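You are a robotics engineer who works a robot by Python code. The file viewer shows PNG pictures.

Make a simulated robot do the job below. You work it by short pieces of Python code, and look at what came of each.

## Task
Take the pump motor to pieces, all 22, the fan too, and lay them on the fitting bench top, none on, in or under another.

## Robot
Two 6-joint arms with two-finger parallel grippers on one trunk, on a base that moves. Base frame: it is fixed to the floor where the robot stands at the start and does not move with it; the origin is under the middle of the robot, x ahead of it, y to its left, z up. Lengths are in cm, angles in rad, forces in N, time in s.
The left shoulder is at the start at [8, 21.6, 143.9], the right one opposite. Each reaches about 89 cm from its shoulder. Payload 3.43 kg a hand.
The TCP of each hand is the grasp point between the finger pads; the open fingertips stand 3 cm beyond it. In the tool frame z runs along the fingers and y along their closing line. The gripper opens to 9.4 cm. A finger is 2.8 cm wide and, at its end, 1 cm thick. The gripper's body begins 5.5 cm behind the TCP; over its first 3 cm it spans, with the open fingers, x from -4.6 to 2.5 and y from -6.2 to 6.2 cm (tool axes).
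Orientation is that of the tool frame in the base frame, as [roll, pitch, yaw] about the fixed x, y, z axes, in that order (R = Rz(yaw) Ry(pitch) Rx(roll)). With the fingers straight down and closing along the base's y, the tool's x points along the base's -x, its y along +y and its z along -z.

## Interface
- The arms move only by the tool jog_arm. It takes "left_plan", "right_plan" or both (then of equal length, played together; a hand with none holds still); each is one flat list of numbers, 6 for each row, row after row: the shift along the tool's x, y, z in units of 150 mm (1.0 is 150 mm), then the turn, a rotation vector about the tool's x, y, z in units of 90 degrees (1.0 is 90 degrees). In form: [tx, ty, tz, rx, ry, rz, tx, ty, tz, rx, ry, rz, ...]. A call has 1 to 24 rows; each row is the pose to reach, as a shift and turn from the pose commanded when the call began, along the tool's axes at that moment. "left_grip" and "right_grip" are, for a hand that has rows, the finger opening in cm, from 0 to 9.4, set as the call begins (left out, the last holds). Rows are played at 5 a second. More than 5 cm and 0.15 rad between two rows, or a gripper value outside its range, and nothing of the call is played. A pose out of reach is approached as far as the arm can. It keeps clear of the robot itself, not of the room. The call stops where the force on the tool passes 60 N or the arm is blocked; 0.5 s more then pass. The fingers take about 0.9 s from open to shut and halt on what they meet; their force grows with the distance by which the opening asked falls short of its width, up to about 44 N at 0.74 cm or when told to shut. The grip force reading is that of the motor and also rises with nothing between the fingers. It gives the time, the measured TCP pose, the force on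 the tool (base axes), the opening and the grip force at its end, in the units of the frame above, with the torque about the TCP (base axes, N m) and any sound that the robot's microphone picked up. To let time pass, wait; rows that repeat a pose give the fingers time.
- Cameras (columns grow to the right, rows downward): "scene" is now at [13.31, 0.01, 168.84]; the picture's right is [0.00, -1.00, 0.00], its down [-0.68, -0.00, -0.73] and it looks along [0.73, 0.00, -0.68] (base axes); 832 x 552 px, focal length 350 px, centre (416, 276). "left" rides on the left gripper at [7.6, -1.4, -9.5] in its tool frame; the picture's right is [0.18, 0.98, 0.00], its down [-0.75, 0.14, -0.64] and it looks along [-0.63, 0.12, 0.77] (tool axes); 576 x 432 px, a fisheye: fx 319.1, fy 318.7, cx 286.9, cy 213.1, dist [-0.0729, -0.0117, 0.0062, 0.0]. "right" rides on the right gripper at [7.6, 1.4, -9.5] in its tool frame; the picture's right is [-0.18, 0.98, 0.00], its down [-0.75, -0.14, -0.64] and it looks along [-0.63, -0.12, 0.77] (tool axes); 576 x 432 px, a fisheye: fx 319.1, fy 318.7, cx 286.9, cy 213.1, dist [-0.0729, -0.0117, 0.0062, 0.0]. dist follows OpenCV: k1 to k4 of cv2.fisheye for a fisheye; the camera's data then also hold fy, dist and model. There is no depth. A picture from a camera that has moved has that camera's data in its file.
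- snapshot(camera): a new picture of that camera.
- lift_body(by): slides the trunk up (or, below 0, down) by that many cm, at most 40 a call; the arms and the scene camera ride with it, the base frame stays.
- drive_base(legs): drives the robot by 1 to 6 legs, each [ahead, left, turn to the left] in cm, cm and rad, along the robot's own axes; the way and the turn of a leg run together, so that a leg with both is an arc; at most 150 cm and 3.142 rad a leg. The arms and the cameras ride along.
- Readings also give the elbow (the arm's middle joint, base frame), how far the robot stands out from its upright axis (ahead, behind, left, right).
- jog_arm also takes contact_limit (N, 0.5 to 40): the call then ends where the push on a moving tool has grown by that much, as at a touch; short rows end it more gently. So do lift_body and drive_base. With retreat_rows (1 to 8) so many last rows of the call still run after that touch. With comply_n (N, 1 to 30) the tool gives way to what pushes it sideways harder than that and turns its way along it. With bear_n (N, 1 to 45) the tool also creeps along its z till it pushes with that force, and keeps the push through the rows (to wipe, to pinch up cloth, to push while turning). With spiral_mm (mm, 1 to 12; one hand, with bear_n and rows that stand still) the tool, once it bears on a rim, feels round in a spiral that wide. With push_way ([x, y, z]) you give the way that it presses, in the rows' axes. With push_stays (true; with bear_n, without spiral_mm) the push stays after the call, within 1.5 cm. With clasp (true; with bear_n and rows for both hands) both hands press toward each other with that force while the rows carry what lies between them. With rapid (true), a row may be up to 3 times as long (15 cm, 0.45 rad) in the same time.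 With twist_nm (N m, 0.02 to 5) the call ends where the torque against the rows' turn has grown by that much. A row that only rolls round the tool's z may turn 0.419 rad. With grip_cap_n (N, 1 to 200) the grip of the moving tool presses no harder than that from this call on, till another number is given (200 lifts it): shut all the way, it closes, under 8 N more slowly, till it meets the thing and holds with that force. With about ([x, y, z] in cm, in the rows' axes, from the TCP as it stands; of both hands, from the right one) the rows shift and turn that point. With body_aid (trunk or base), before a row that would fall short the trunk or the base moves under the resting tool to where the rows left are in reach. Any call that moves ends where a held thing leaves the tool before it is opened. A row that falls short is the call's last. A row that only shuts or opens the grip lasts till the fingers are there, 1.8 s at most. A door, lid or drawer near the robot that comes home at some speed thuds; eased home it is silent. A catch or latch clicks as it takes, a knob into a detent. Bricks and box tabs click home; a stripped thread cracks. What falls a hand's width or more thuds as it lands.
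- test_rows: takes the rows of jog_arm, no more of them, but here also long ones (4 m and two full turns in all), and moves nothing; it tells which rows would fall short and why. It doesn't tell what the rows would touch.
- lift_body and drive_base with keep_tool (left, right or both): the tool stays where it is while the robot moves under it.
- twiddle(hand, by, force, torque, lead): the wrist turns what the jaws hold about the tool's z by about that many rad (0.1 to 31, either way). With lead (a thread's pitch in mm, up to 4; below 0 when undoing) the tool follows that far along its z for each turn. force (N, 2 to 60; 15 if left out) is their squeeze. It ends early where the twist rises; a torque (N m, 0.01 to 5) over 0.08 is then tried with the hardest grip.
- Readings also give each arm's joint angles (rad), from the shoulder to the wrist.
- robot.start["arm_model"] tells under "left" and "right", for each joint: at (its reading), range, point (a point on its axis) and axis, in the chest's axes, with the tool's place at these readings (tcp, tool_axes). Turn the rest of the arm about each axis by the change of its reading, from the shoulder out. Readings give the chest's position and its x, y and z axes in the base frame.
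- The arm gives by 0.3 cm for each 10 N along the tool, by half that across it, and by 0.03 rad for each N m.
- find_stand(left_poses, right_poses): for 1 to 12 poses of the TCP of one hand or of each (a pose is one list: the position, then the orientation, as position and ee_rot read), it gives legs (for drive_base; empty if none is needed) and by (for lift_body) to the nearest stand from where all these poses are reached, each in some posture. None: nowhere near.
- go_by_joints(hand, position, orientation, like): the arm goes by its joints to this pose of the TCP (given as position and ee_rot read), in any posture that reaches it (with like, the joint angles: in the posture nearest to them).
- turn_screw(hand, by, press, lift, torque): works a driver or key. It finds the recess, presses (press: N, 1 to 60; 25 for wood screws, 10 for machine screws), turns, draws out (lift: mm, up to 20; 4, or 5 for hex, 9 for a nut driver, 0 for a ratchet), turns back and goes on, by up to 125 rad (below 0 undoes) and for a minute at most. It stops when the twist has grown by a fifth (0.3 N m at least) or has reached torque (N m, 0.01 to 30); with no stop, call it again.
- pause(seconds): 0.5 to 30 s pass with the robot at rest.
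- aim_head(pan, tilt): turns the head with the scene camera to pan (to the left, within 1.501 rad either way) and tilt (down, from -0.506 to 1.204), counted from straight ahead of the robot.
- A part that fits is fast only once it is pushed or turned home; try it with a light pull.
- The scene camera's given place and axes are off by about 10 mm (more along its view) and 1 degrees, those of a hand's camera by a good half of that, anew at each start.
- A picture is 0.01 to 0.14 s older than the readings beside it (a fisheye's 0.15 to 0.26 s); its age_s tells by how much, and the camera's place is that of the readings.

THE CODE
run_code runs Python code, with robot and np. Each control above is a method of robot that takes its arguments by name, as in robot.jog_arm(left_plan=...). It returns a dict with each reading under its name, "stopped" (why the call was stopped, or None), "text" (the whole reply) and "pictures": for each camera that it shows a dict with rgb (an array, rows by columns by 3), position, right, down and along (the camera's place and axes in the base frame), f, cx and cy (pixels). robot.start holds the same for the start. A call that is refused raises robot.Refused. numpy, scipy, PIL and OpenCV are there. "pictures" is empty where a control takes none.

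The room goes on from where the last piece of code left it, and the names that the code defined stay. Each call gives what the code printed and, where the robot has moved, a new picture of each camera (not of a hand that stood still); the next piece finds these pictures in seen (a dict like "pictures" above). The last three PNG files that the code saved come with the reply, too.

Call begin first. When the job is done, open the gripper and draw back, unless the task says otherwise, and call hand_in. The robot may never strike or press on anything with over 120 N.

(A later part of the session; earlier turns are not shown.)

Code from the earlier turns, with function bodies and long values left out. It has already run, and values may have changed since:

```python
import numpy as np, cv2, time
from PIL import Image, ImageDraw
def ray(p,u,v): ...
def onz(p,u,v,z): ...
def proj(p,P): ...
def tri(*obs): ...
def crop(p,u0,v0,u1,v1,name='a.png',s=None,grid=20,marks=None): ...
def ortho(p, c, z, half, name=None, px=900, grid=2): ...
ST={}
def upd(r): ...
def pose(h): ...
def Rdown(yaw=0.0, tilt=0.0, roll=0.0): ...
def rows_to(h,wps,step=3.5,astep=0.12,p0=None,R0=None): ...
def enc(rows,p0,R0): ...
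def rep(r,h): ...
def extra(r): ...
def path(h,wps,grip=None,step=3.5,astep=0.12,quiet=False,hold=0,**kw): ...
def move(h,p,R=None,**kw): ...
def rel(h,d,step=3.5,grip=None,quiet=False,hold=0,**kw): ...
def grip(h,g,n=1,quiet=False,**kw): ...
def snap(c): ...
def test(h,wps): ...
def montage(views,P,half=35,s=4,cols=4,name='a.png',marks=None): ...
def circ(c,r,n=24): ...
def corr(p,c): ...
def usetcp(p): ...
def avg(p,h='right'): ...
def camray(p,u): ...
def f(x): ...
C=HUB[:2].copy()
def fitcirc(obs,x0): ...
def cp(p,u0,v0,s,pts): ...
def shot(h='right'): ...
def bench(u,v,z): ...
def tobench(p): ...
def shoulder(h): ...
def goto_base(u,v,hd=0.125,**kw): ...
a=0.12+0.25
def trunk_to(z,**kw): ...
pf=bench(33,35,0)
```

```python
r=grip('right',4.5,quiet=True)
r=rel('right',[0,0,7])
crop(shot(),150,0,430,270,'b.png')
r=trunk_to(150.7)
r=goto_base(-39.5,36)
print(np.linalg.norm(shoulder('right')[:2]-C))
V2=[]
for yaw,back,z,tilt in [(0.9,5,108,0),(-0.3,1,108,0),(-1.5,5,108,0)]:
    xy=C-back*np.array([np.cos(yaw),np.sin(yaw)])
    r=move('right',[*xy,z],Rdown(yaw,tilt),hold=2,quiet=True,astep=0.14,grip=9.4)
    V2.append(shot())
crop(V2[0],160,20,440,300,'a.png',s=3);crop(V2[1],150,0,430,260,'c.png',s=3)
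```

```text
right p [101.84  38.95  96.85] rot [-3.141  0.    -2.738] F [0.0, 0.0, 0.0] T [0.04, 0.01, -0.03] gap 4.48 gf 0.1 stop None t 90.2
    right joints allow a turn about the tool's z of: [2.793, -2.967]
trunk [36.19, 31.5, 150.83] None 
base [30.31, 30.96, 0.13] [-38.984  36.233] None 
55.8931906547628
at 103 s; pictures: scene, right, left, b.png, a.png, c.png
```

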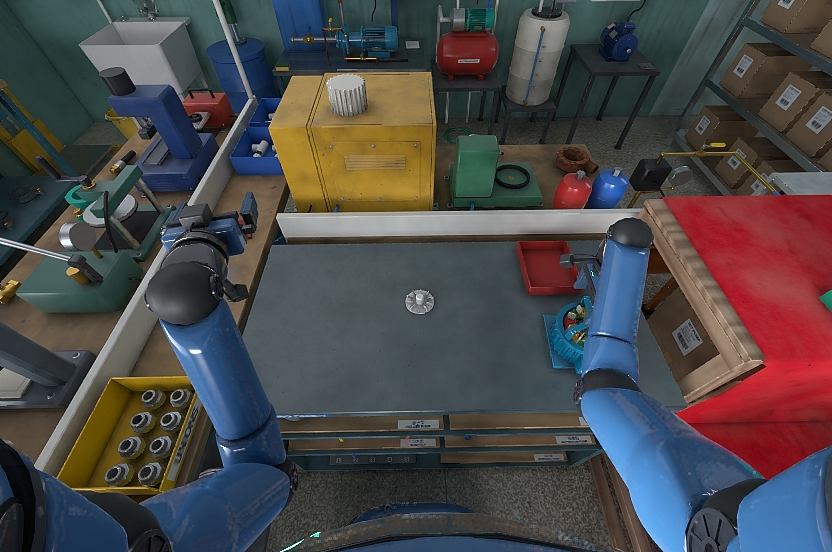

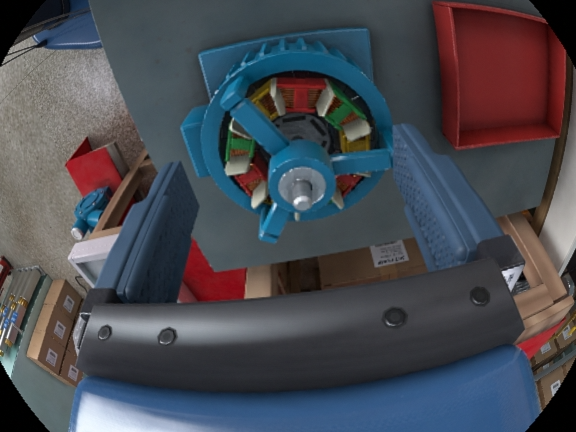

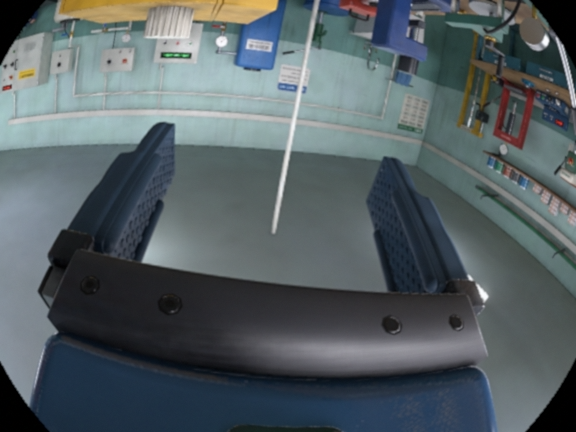

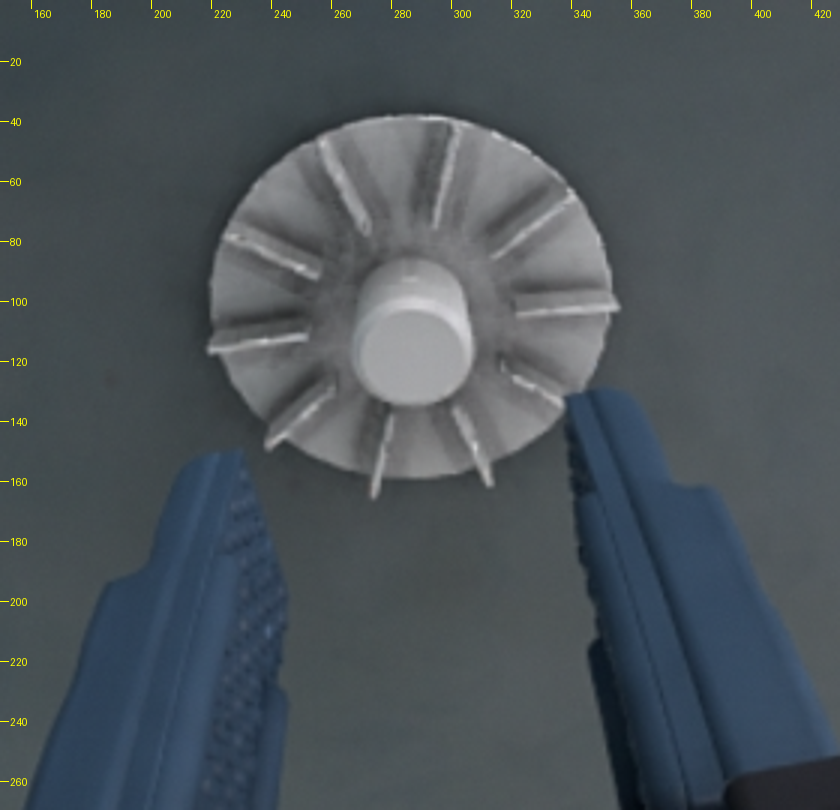

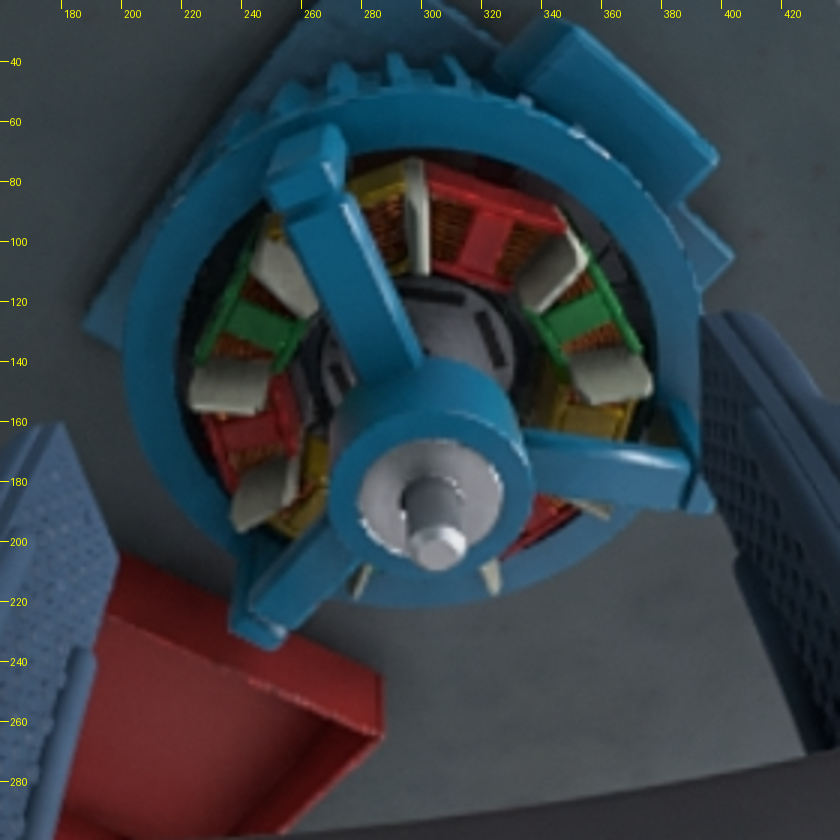

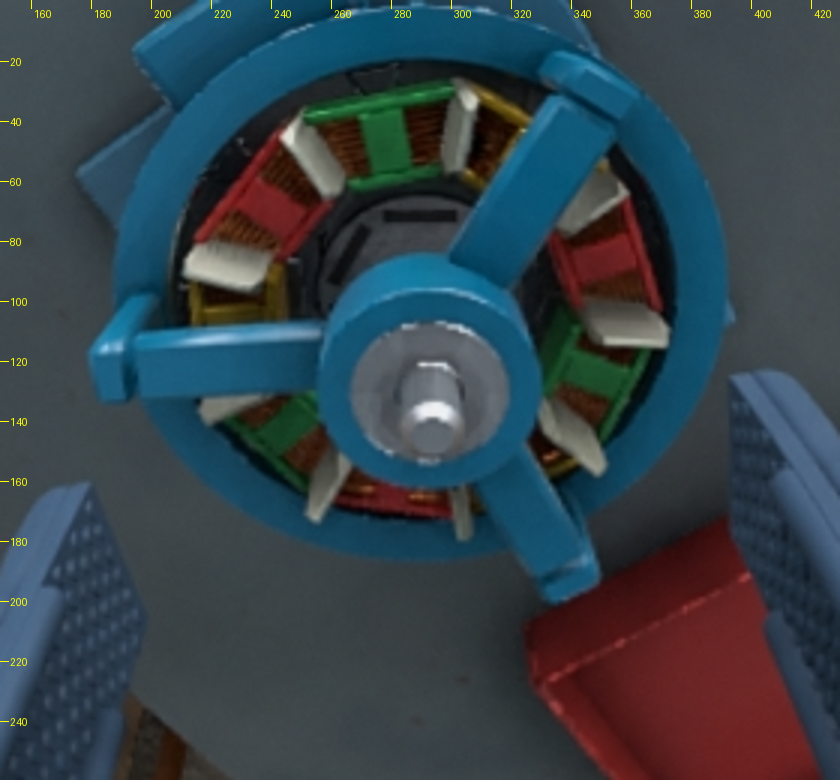

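```python
A=lambda x,y:(V2[0],160+x/3-.5,20+y/3-.5); B=lambda x,y:(V2[1],150+x/3-.5,y/3-.5)
print('shaft top',tri(A(438,549),B(432,433),(V2[2],302.5,202)))
print('hub top',fitcirc([A(430,411),A(330,490),A(532,490),A(410,575),A(470,572),B(430,288),B(318,385),B(543,385),B(430,489)],[2.3,99]))
print('bearing',fitcirc([A(430,439),A(358,500),A(503,495),B(430,322),B(351,392),B(510,392),B(430,463)],[1.6,99]))
for n,o in [('arm1 end',(A(320,210),B(137,365))),('arm2',(A(690,478),B(585,110))),('arm3',(A(265,612),B(560,565)))]:
    X,e=tri(*o); print(n,X,e,np.hypot(*(X[:2]-C)),np.degrees(np.arctan2(*(X[:2]-C)[::-1])))
ortho(V2[1],C,98.3,10,'a.png'); crop(V2[2],170,20,420,260,'b.png')
```

```text
shaft top (array([ 92.419,  -7.754, 101.746]), array([0.051, 0.079, 0.052]))
hub top (array([ 2.243, 99.959]), array([-0.06, -0.16,  0.1 , -0.06,  0.12,  0.12,  0.02,  0.02, -0.11]))
bearing (array([ 1.574, 99.949]), array([-0.08, -0.1 ,  0.13,  0.08,  0.02,  0.02, -0.06]))
arm1 end [ 89.364 -13.459  98.11 ] [0.052 0.052] 6.431443374470366 -119.21087696989805
arm2 [88.629 -2.355 98.118] [0.096 0.096] 6.719708942263973 125.20226599921212
arm3 [99.142 -7.465 97.695] [0.008 0.008] 6.650036587454223 3.2799354288113154
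at 103 s; pictures: a.png, b.png
```

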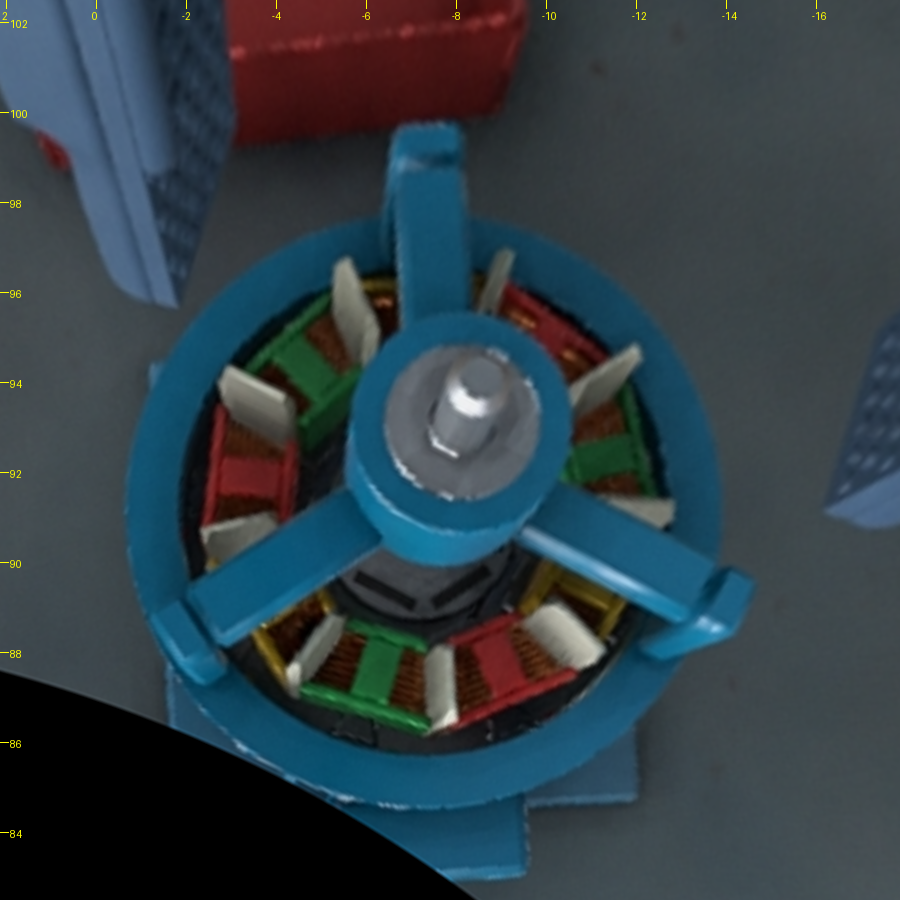

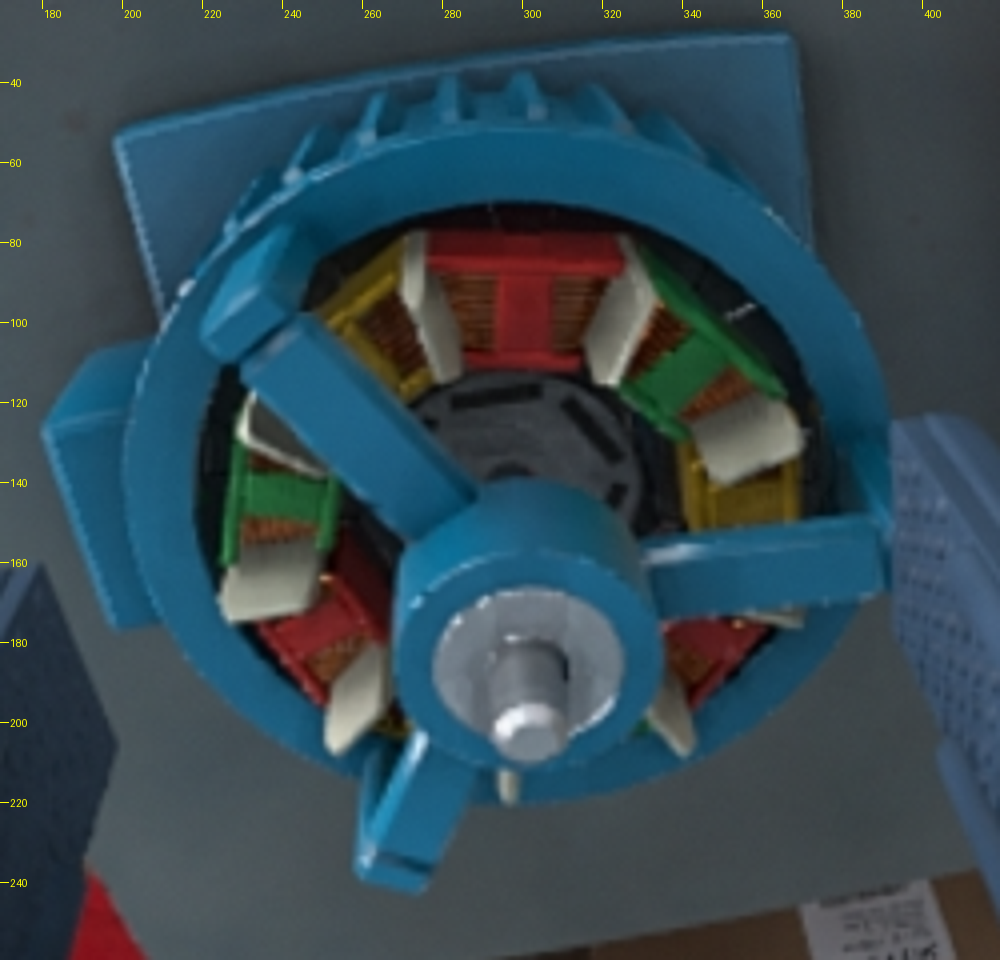

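```python
C=np.array([92.46,-7.80])
r=move('right',[*C,107],Rdown(0.05),grip=6.5,hold=1,astep=0.14)
r=move('right',[*C,101.3],Rdown(0.05),step=0.6,contact_limit=5)
crop(shot(),170,30,410,270,'a.png')
r=grip('right',0,grip_cap_n=40)
r=rel('right',[0,0,1.2],step=0.2,contact_limit=15,hold=2)
```

```text
right p [ 92.52  -7.93 106.92] rot [ 3.136  0.006 -3.087] F [-0.4, -0.3, 0.5] T [0.0, 0.02, 0.0] gap 6.51 gf 0.1 stop None t 105.3
    right joints allow a turn about the tool's z of: [3.316, -2.618]
right p [ 92.51  -7.72 101.32] rot [-3.141 -0.003 -3.096] F [-0.4, 0.1, 0.2] T [0.01, -0.02, 0.03] gap 6.51 gf 0.0 stop None t 107.9
    right joints allow a turn about the tool's z of: [3.316, -2.618]
right p [ 92.56  -7.86 101.37] rot [-3.139 -0.003 -3.096] F [-0.3, -1.9, 2.3] T [-0.03, -0.09, -0.02] gap 4.5 gf 44.1 stop None t 109.2
    right joints allow a turn about the tool's z of: [3.316, -2.618]
right p [ 92.55  -7.85 101.28] rot [-3.141 -0.005 -3.096] F [0.6, 0.0, -0.8] T [-0.02, 0.06, -0.04] gap 4.5 gf 43.9 stop stopped in row 6 (right hand): the force on the tool changed by as much as was asked; the commanded pose now lies on the row's line, as far along as the tool got t 110.9
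    right joints allow a turn about the tool's z of: [3.316, -2.618] | heard: pop | stopped in row 6 (right hand): the force on the tool changed by as much as was asked; the commanded pose now lies on the row's line, as far along as the tool got
at 111 s; pictures: scene, right, a.png
```

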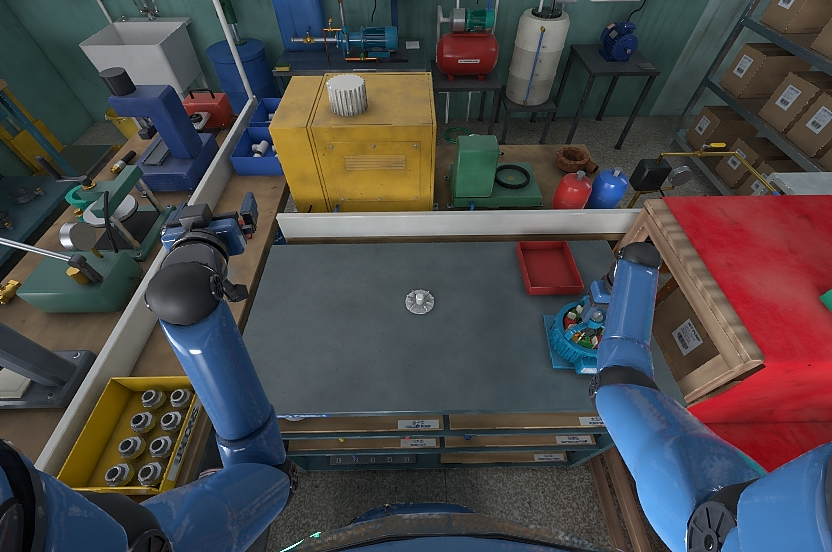

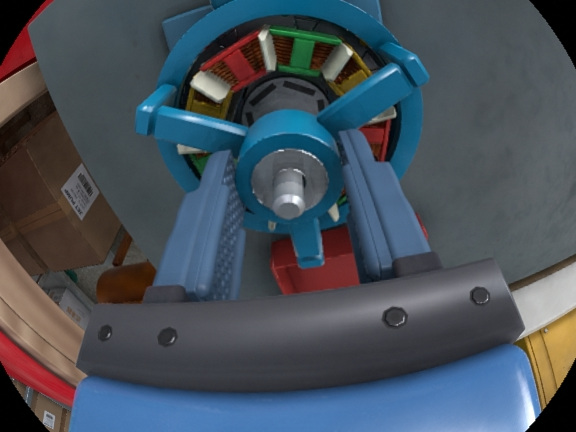

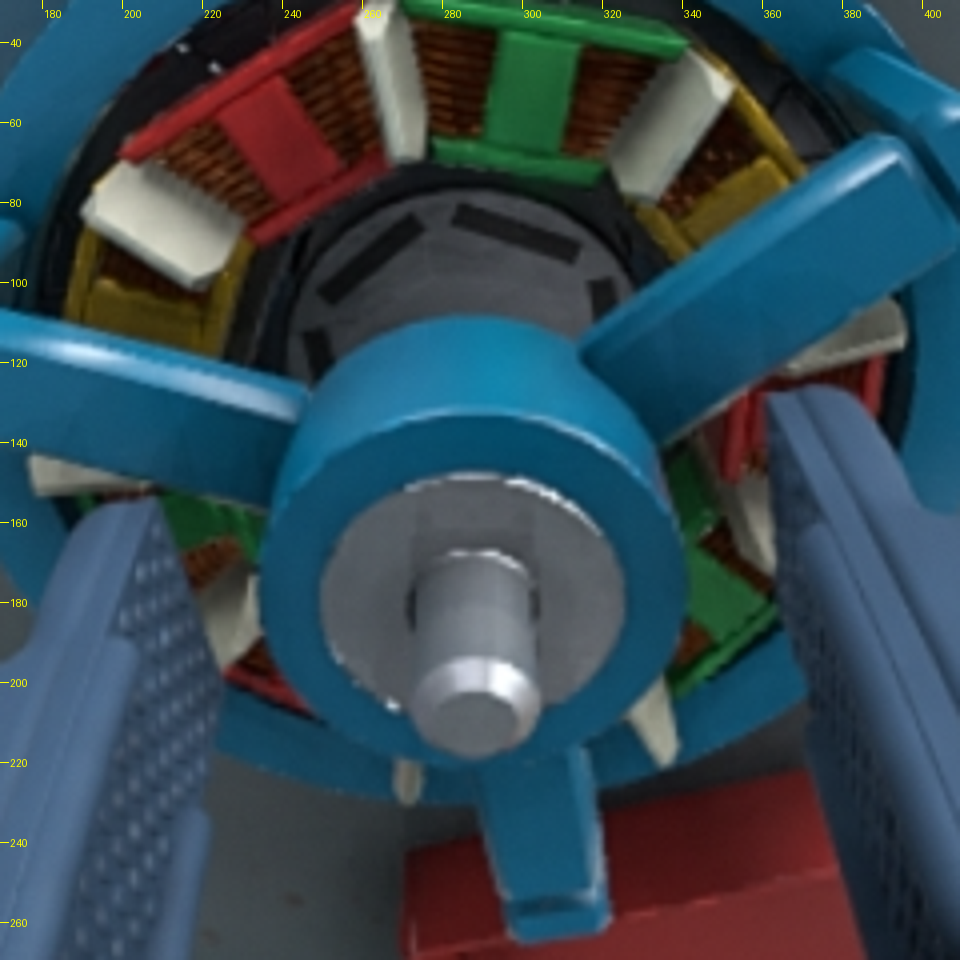

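```python
r=rel('right',[0,0,5.5],step=0.3,contact_limit=10,hold=2)
crop(shot(),130,0,450,290,'a.png')
```

```text
right p [ 92.29  -7.57 107.22] rot [-3.139 -0.003 -3.096] F [0.8, -0.3, -2.5] T [0.02, 0.01, 0.03] gap 4.5 gf 43.9 stop None t 115.9
    right joints allow a turn about the tool's z of: [3.316, -2.618]
at 116 s; pictures: scene, right, a.png
```

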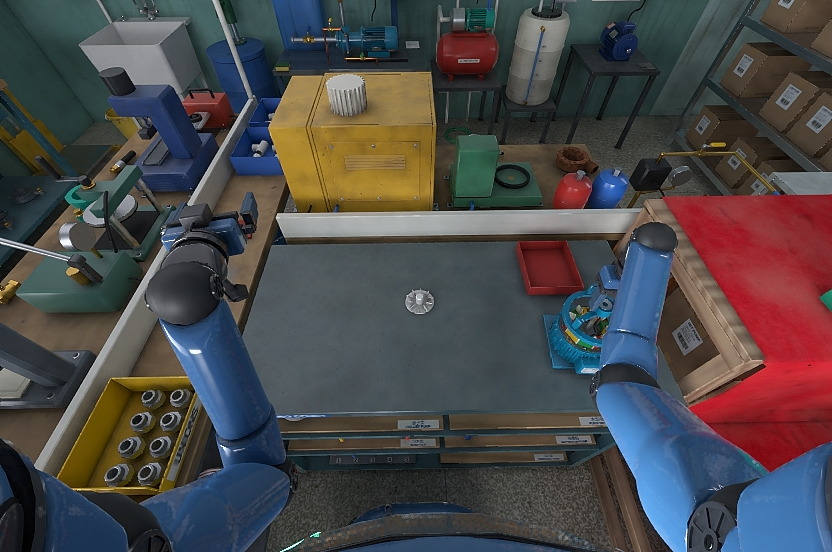

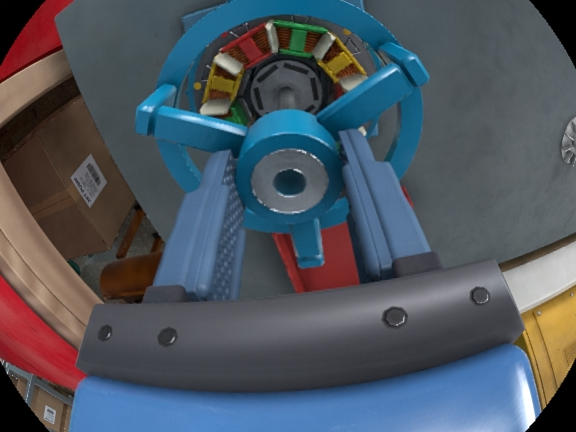

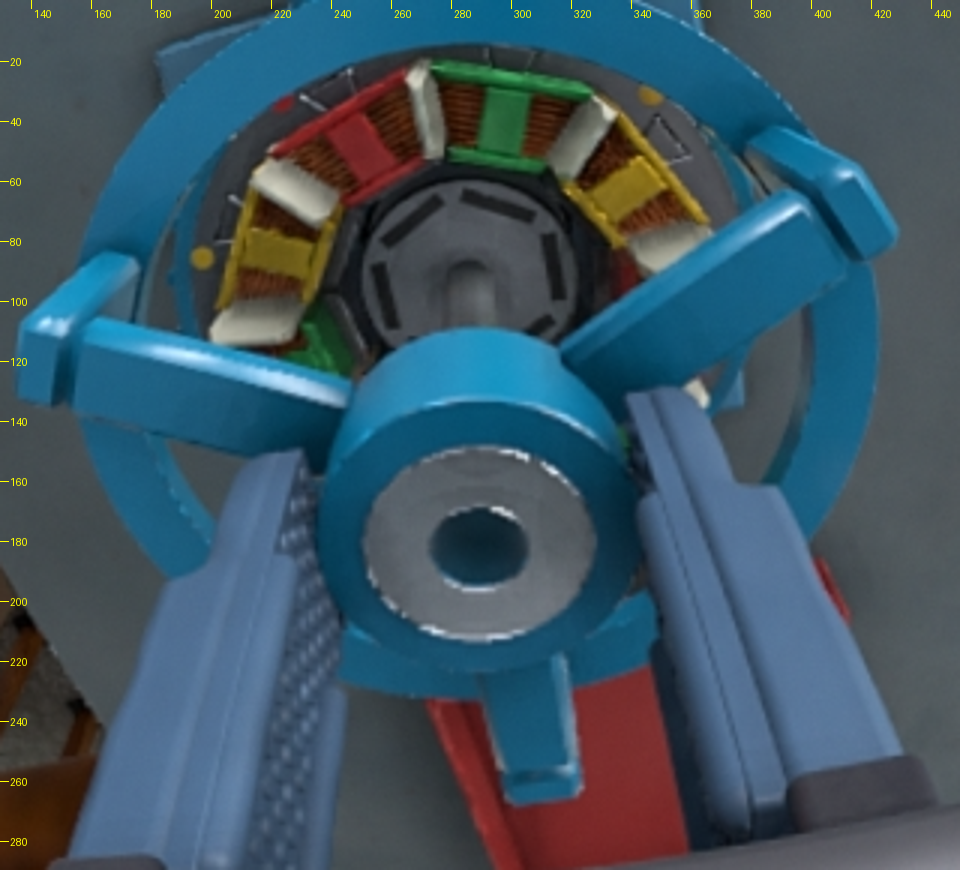

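```python
r=rel('right',[0,0,6.3],step=0.5,contact_limit=6,hold=1)
r=rel('right',[3.5,12,0],step=0.55,contact_limit=5)
```

```text
right p [ 92.38  -7.6  113.32] rot [-3.141 -0.003 -3.096] F [0.3, -0.2, -3.5] T [-0.01, 0.03, -0.03] gap 4.5 gf 43.7 stop None t 118.9
    right joints allow a turn about the tool's z of: [3.316, -2.618]
right p [ 95.93   4.41 113.39] rot [-3.139 -0.005 -3.096] F [-0.4, 1.0, -3.9] T [-0.06, 0.04, 0.02] gap 4.5 gf 43.6 stop None t 124.4
    right joints allow a turn about the tool's z of: [3.142, -2.793]
at 124 s; pictures: scene, right
```

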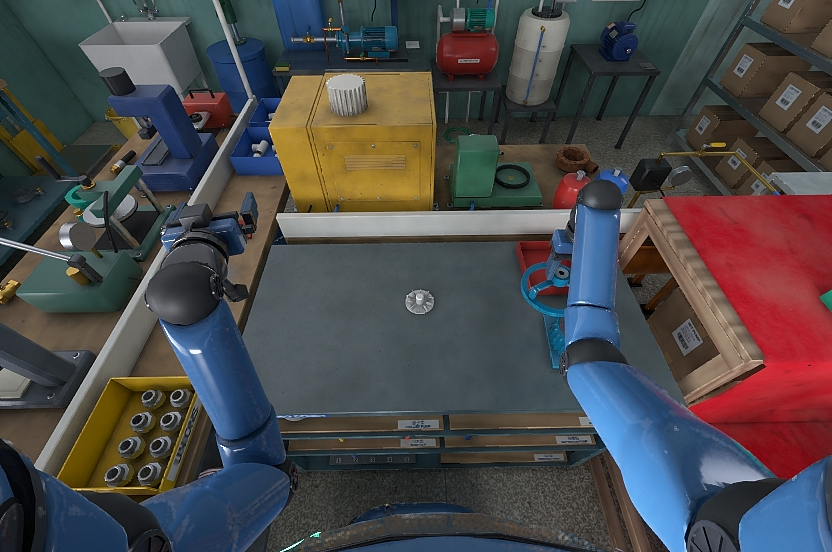

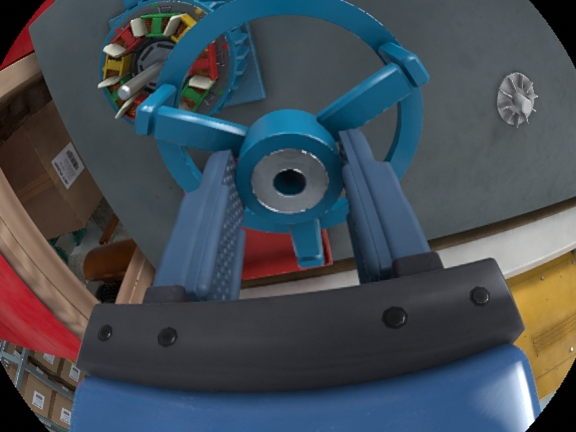

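```python
a=0.12+0.85
r=move('left',shoulder('left')+[46*np.cos(a),46*np.sin(a),-10],Rdown(a,1.4))
r=move('right',[95,20,112],Rdown(0.3),step=2.5)
r=goto_base(-33.5,38)
ps=bench(22,57,0)
sh=shoulder('right'); d=ps[:2]-sh[:2]; print(np.linalg.norm(d)); d/=np.linalg.norm(d)
r=move('right',[*(ps[:2]-5*d),113],Rdown(0.7),step=2.5)
r=trunk_to(136)
r=move('right',[ps[0],ps[1],97],Rdown(0.7),step=2)
```

```text
left p [ 74.96  76.14 139.04] rot [ 3.088  1.361 -2.671] F [0.1, 0.1, -0.3] T [0.0, -0.04, -0.01] gap 9.41 gf 0.0 stop None t 126.0
    left hand out of reach, approached as far as the arm can: row 3 (row 3: joint 3 at its end (1 is at the shoulder); short by 1.8 cm and 0.035 rad) | left joints allow a turn about the tool's z of: [2.967, -2.967]
right p [ 94.92  19.7  111.98] rot [-3.141 -0.001 -2.839] F [0.2, 0.2, -2.4] T [-0.04, 0.0, -0.02] gap 4.5 gf 44.3 stop None t 128.0
    right joints allow a turn about the tool's z of: [3.142, -2.793]
base [35.15, 33.69, 0.117] [-33.835  38.323] None 
62.65590904174766
right p [ 94.39  34.11 112.16] rot [-3.14   0.008 -2.7  ] F [0.6, 0.3, -3.2] T [-0.02, 0.0, 0.01] gap 4.5 gf 43.7 stop None t 131.5
    right hand out of reach, approached as far as the arm can: row 6 (row 6: joint 5 at its end (1 is at the shoulder); short by 1.2 cm and 0.017 rad) | right joints allow a turn about the tool's z of: [2.967, -2.967]
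trunk [35.08, 33.21, 135.96] None 
right p [88.01 59.26 96.94] rot [-3.141 -0.005 -2.438] F [0.0, -0.4, -3.3] T [-0.01, 0.0, 0.0] gap 4.5 gf 43.8 stop None t 137.1
    right joints allow a turn about the tool's z of: [2.793, -3.142]
at 137 s; pictures: scene, right, left
```

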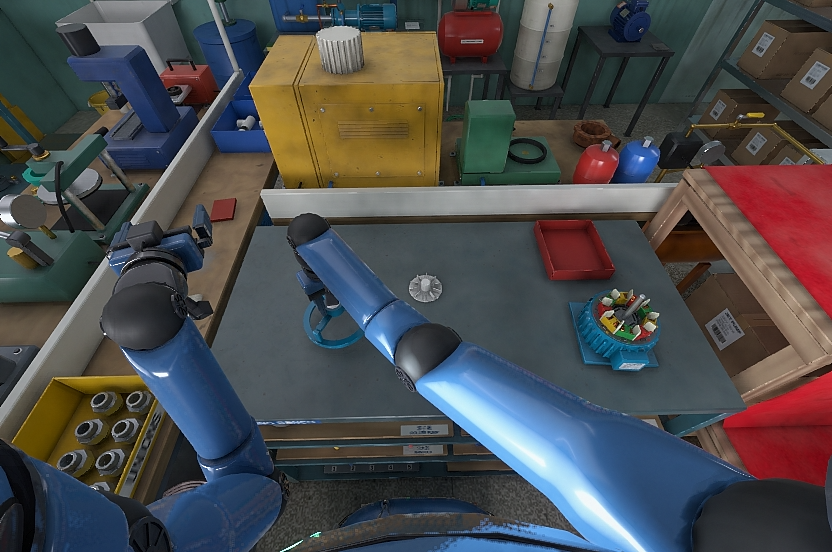

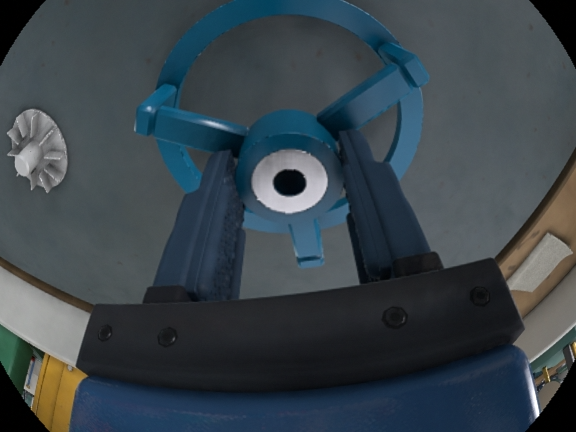

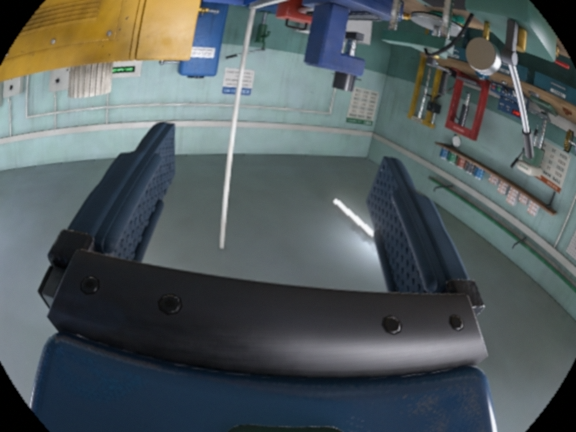

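```python
class Halt(Exception): pass
def ok(r):
    if r['stopped'] or 'out of reach' in r['text']: raise Halt(str(r['stopped'])+extra(r))
    return r
def extra(r):
    ks=('t:','left_','right_','trunk travel','robot x','stands out','chest ','head pan','right joints allow','left joints allow','stopped in')
    return ' | '.join(l for l in r['text'].split('\n') if l.strip() and not l.startswith(ks))
def rep(r,h):
    p,R=pose(h)
    print(h[0],'p',p,'rot',np.array(ST[h+'_ee_rot']),'F',ST[h+'_contact_force'],'T',ST[h+'_ft_torque'],'gap',ST[h+'_finger_gap'],'gf',ST[h+'_grip_force'],'STOP '+r['stopped'][:70] if r['stopped'] else '',extra(r))
print(onz(shot(),25,165,88.3))
r=rel('right',[0,0,-5.5],step=0.25,contact_limit=4)
```

```text
[101.323  39.497  88.3  ]
r p [88.02 59.48 93.65] rot [-3.139 -0.005 -2.438] F [-0.3, 0.0, -2.5] T [-0.03, 0.05, -0.03] gap 4.5 gf 43.6 STOP stopped in row 16 (right hand): the force on the tool changed by as mu
at 141 s; pictures: scene, right
```

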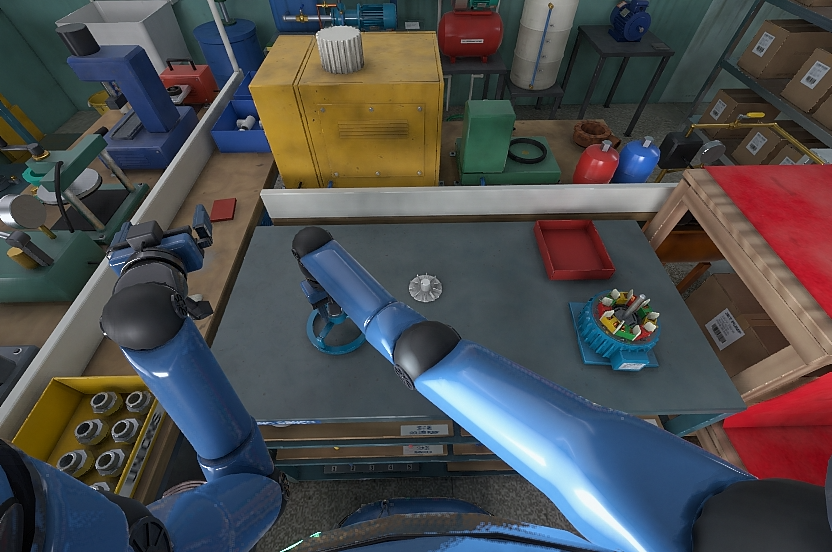

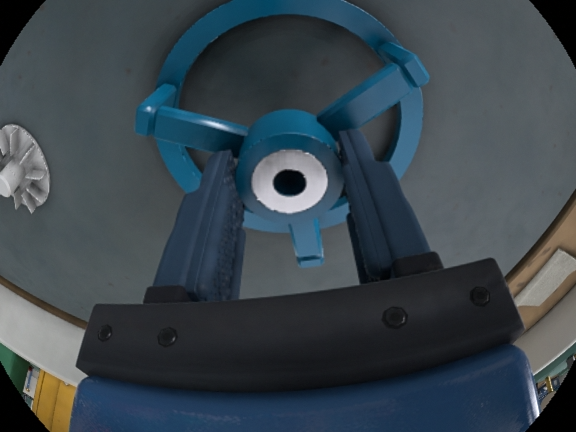

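```python
r=rel('right',[0,0,-0.1],hold=3)
r=grip('right',7,quiet=True)
r=ok(rel('right',[0,0,4]))
r=trunk_to(150.7)
crop(shot(),130,0,450,290,'b.png')
r=goto_base(-39.5,36)
print(np.linalg.norm(shoulder('right')[:2]-C))
r=ok(move('right',[92,20,108],Rdown(0.5),grip=9.4))
V3=[]
for yaw,back,z,tilt in [(0.9,4,107,0),(-0.3,0,107,0),(-1.5,4,107,0),(-2.7,0,107,0)]:
    xy=C-back*np.array([np.cos(yaw),np.sin(yaw)])
    r=ok(move('right',[*xy,z],Rdown(yaw,tilt),hold=2,quiet=True,astep=0.14,grip=9.4))
    V3.append(shot())
crop(V3[0],170,20,420,260,'a.png',s=4);crop(V3[1],170,0,420,220,'c.png',s=4)
```

```text
r p [88.01 59.46 93.65] rot [-3.139 -0.005 -2.438] F [0.6, -0.6, -1.3] T [-0.16, 0.03, -0.01] gap 4.5 gf 43.7  
r p [88.21 59.22 97.46] rot [ 3.14  -0.003 -2.44 ] F [0.5, 0.4, 0.8] T [0.05, 0.02, -0.01] gap 7.02 gf 0.0  
trunk [35.08, 33.23, 150.75] None 
base [30.01, 30.13, 0.128] [-39.387  35.448] None 
55.48311468713341
r p [ 92.33  20.36 107.79] rot [-3.141 -0.008 -2.646] F [-0.9, 0.5, 0.9] T [0.0, -0.01, -0.02] gap 9.42 gf 0.1
at 160 s; pictures: scene, right, left, b.png, a.png, c.png
```

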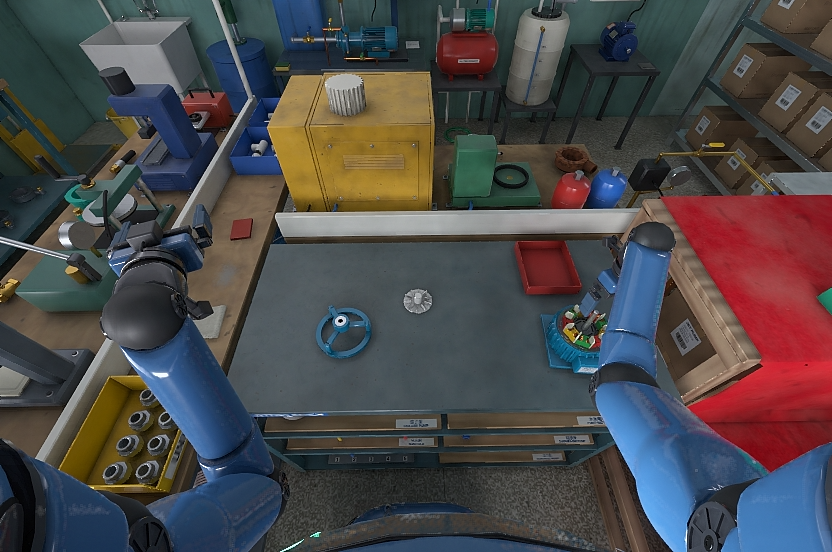

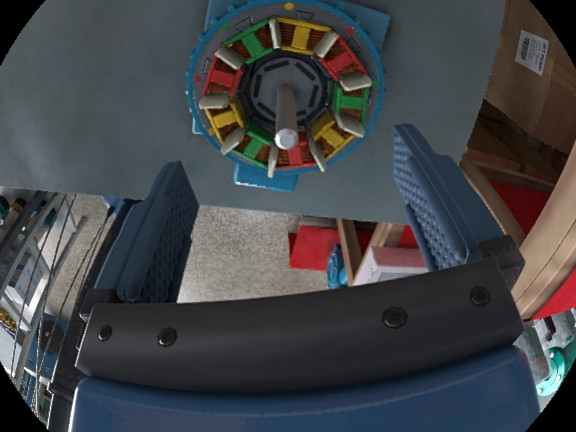

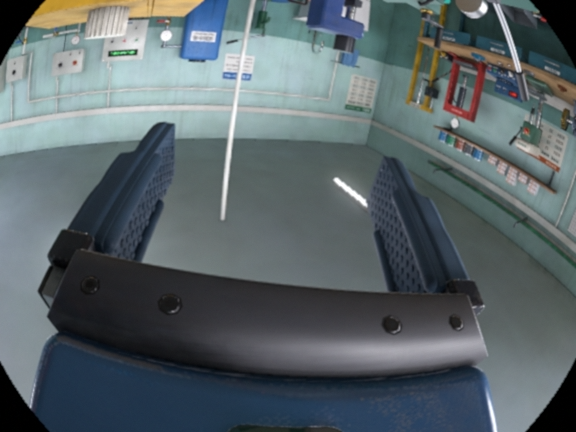

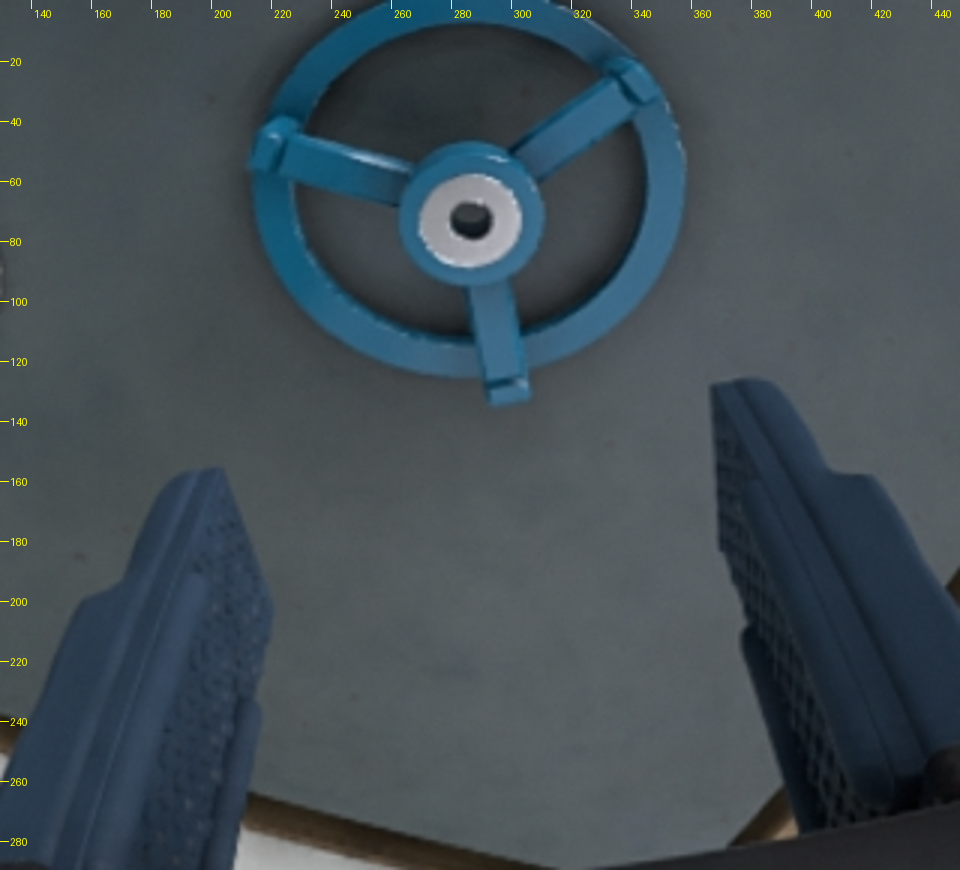

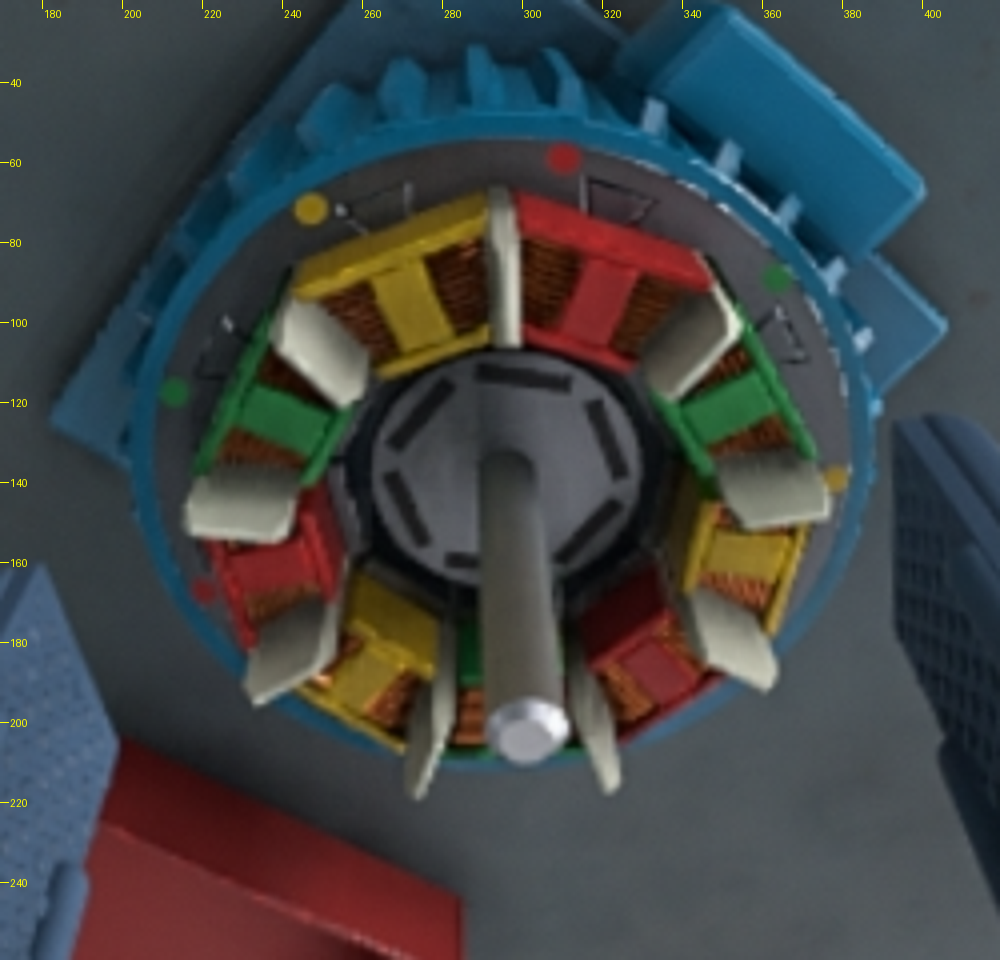

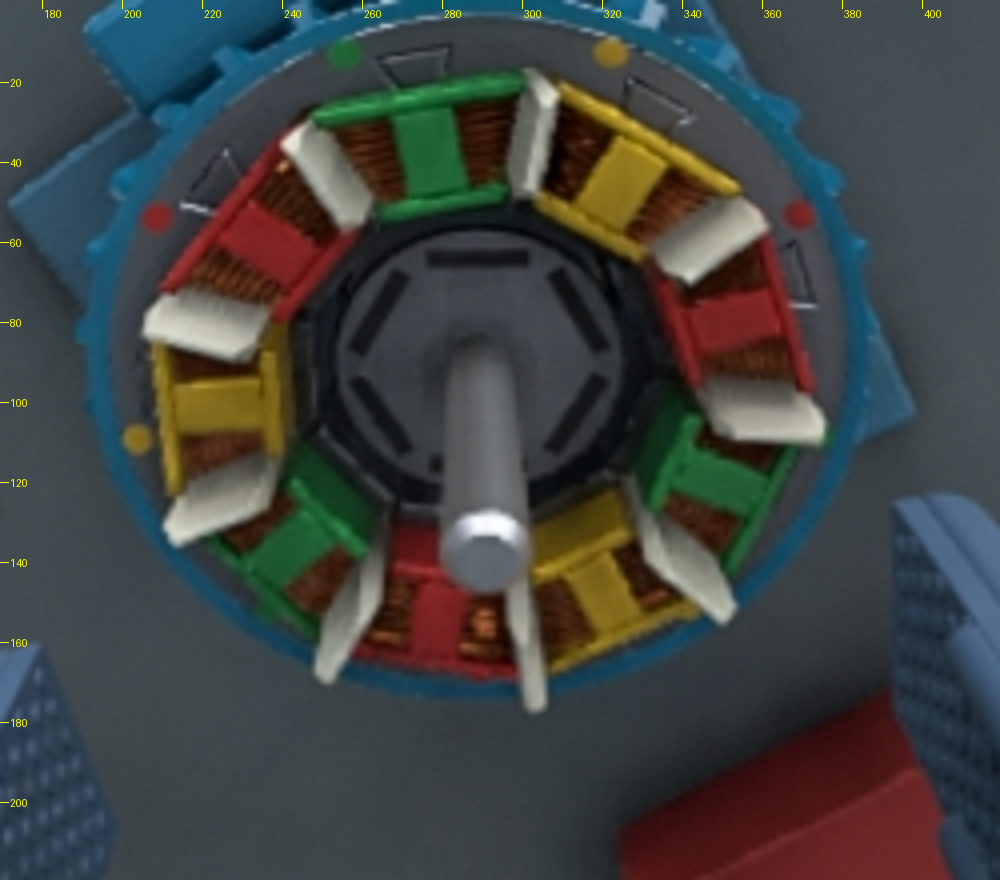

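```python
A=lambda x,y:(V3[0],170+x/4-.5,20+y/4-.5); B=lambda x,y:(V3[1],170+x/4-.5,y/4-.5)
def pol(X): return np.array([np.hypot(*(X[:2]-C)),np.degrees(np.arctan2(*(X[:2]-C)[::-1])),X[2]])
print('shaft top',tri(A(527,736),B(485,560),(V3[3],287,141)))
for n,o in [('dot red',(A(564,158),B(157,216))),('dot green',(A(777,277),B(344,53))),('dot yel',(A(836,479),B(611,52))),('dot yel2',(A(311,209),B(137,439))),
  ('coil red',(A(597,303),B(269,244))),('coil green',(A(730,411),B(430,151))),('coil yel',(A(746,554),B(622,185))),('coil yel2',(A(411,304),B(218,405))),('coil g2',(A(283,418),B(298,547))),
  ('mag',(A(524,377),B(381,311))),('mag2',(A(607,438),B(478,258))),
  ('sep outer',(A(188,524),B(325,682))),('sep outer',(A(256,701),B(537,710))),('sep outer',(A(418,796),B(730,617))),('sep outer',(A(771,687),B(765,225))),('sep outer',(A(828,510),B(551,92))),('sep inner',(A(750,527),B(530,192))),('sep inner',(A(668,397),B(358,229))),('sep inner',(A(511,345),B(248,358)))]:
    X,e=tri(*o); print(n,X,e,pol(X))
ims=[ortho(p,C,96.2,8,px=500) for p in V3]
Image.fromarray(np.vstack([np.hstack(ims[:2]),np.hstack(ims[2:])])).save('a.png')
```

```text
shaft top (array([ 92.446,  -7.828, 101.912]), array([0.047, 0.048, 0.059]))
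dot red [ 86.827 -11.461  93.533] [0.014 0.014] [   6.719 -146.98    93.533]
dot green [85.78  -6.956 93.518] [0.015 0.015] [  6.733 172.798  93.518]
dot yel [87.894 -2.813 93.532] [0.023 0.023] [  6.761 132.479  93.532]
dot yel2 [ 90.516 -14.252  93.65 ] [0.014 0.014] [   6.739 -106.767   93.65 ]
coil red [88.243 -9.571 95.28 ] [0.005 0.005] [   4.574 -157.223   95.28 ]
coil green [88.072 -6.409 95.406] [0.003 0.003] [  4.603 162.415  95.406]
coil yel [90.004 -3.871 95.264] [0.041 0.041] [  4.634 122.009  95.264]
coil yel2 [ 90.399 -11.931  95.235] [0.004 0.004] [   4.617 -116.515   95.235]
coil g2 [ 93.66  -12.236  95.035] [0.012 0.012] [  4.596 -74.861  95.035]
mag [90.701 -8.912 93.242] [0.007 0.007] [   2.081 -147.701   93.242]
mag2 [90.573 -6.818 93.31 ] [0.02 0.02] [  2.127 152.515  93.31 ]
sep outer [ 95.617 -12.623  96.806] [0.022 0.022] [  5.765 -56.795  96.806]
sep outer [97.904 -9.438 96.936] [0.023 0.023] [  5.685 -16.742  96.936]
sep outer [97.787 -5.491 96.784] [0.001 0.001] [ 5.806 23.429 96.784]
sep outer [91.248 -2.122 96.757] [0.025 0.025] [  5.806 102.05   96.757]
sep outer [87.914 -4.203 96.58 ] [0.029 0.029] [  5.797 141.65   96.58 ]
sep inner [89.145 -5.248 97.025] [0.059 0.059] [  4.183 142.406  97.025]
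sep inner [88.51  -7.915 96.579] [0.075 0.075] [   3.952 -178.336   96.579]
sep inner [ 89.549 -10.534  96.725] [0.073 0.073] [   3.993 -136.803   96.725]
at 160 s; pictures: a.png
```

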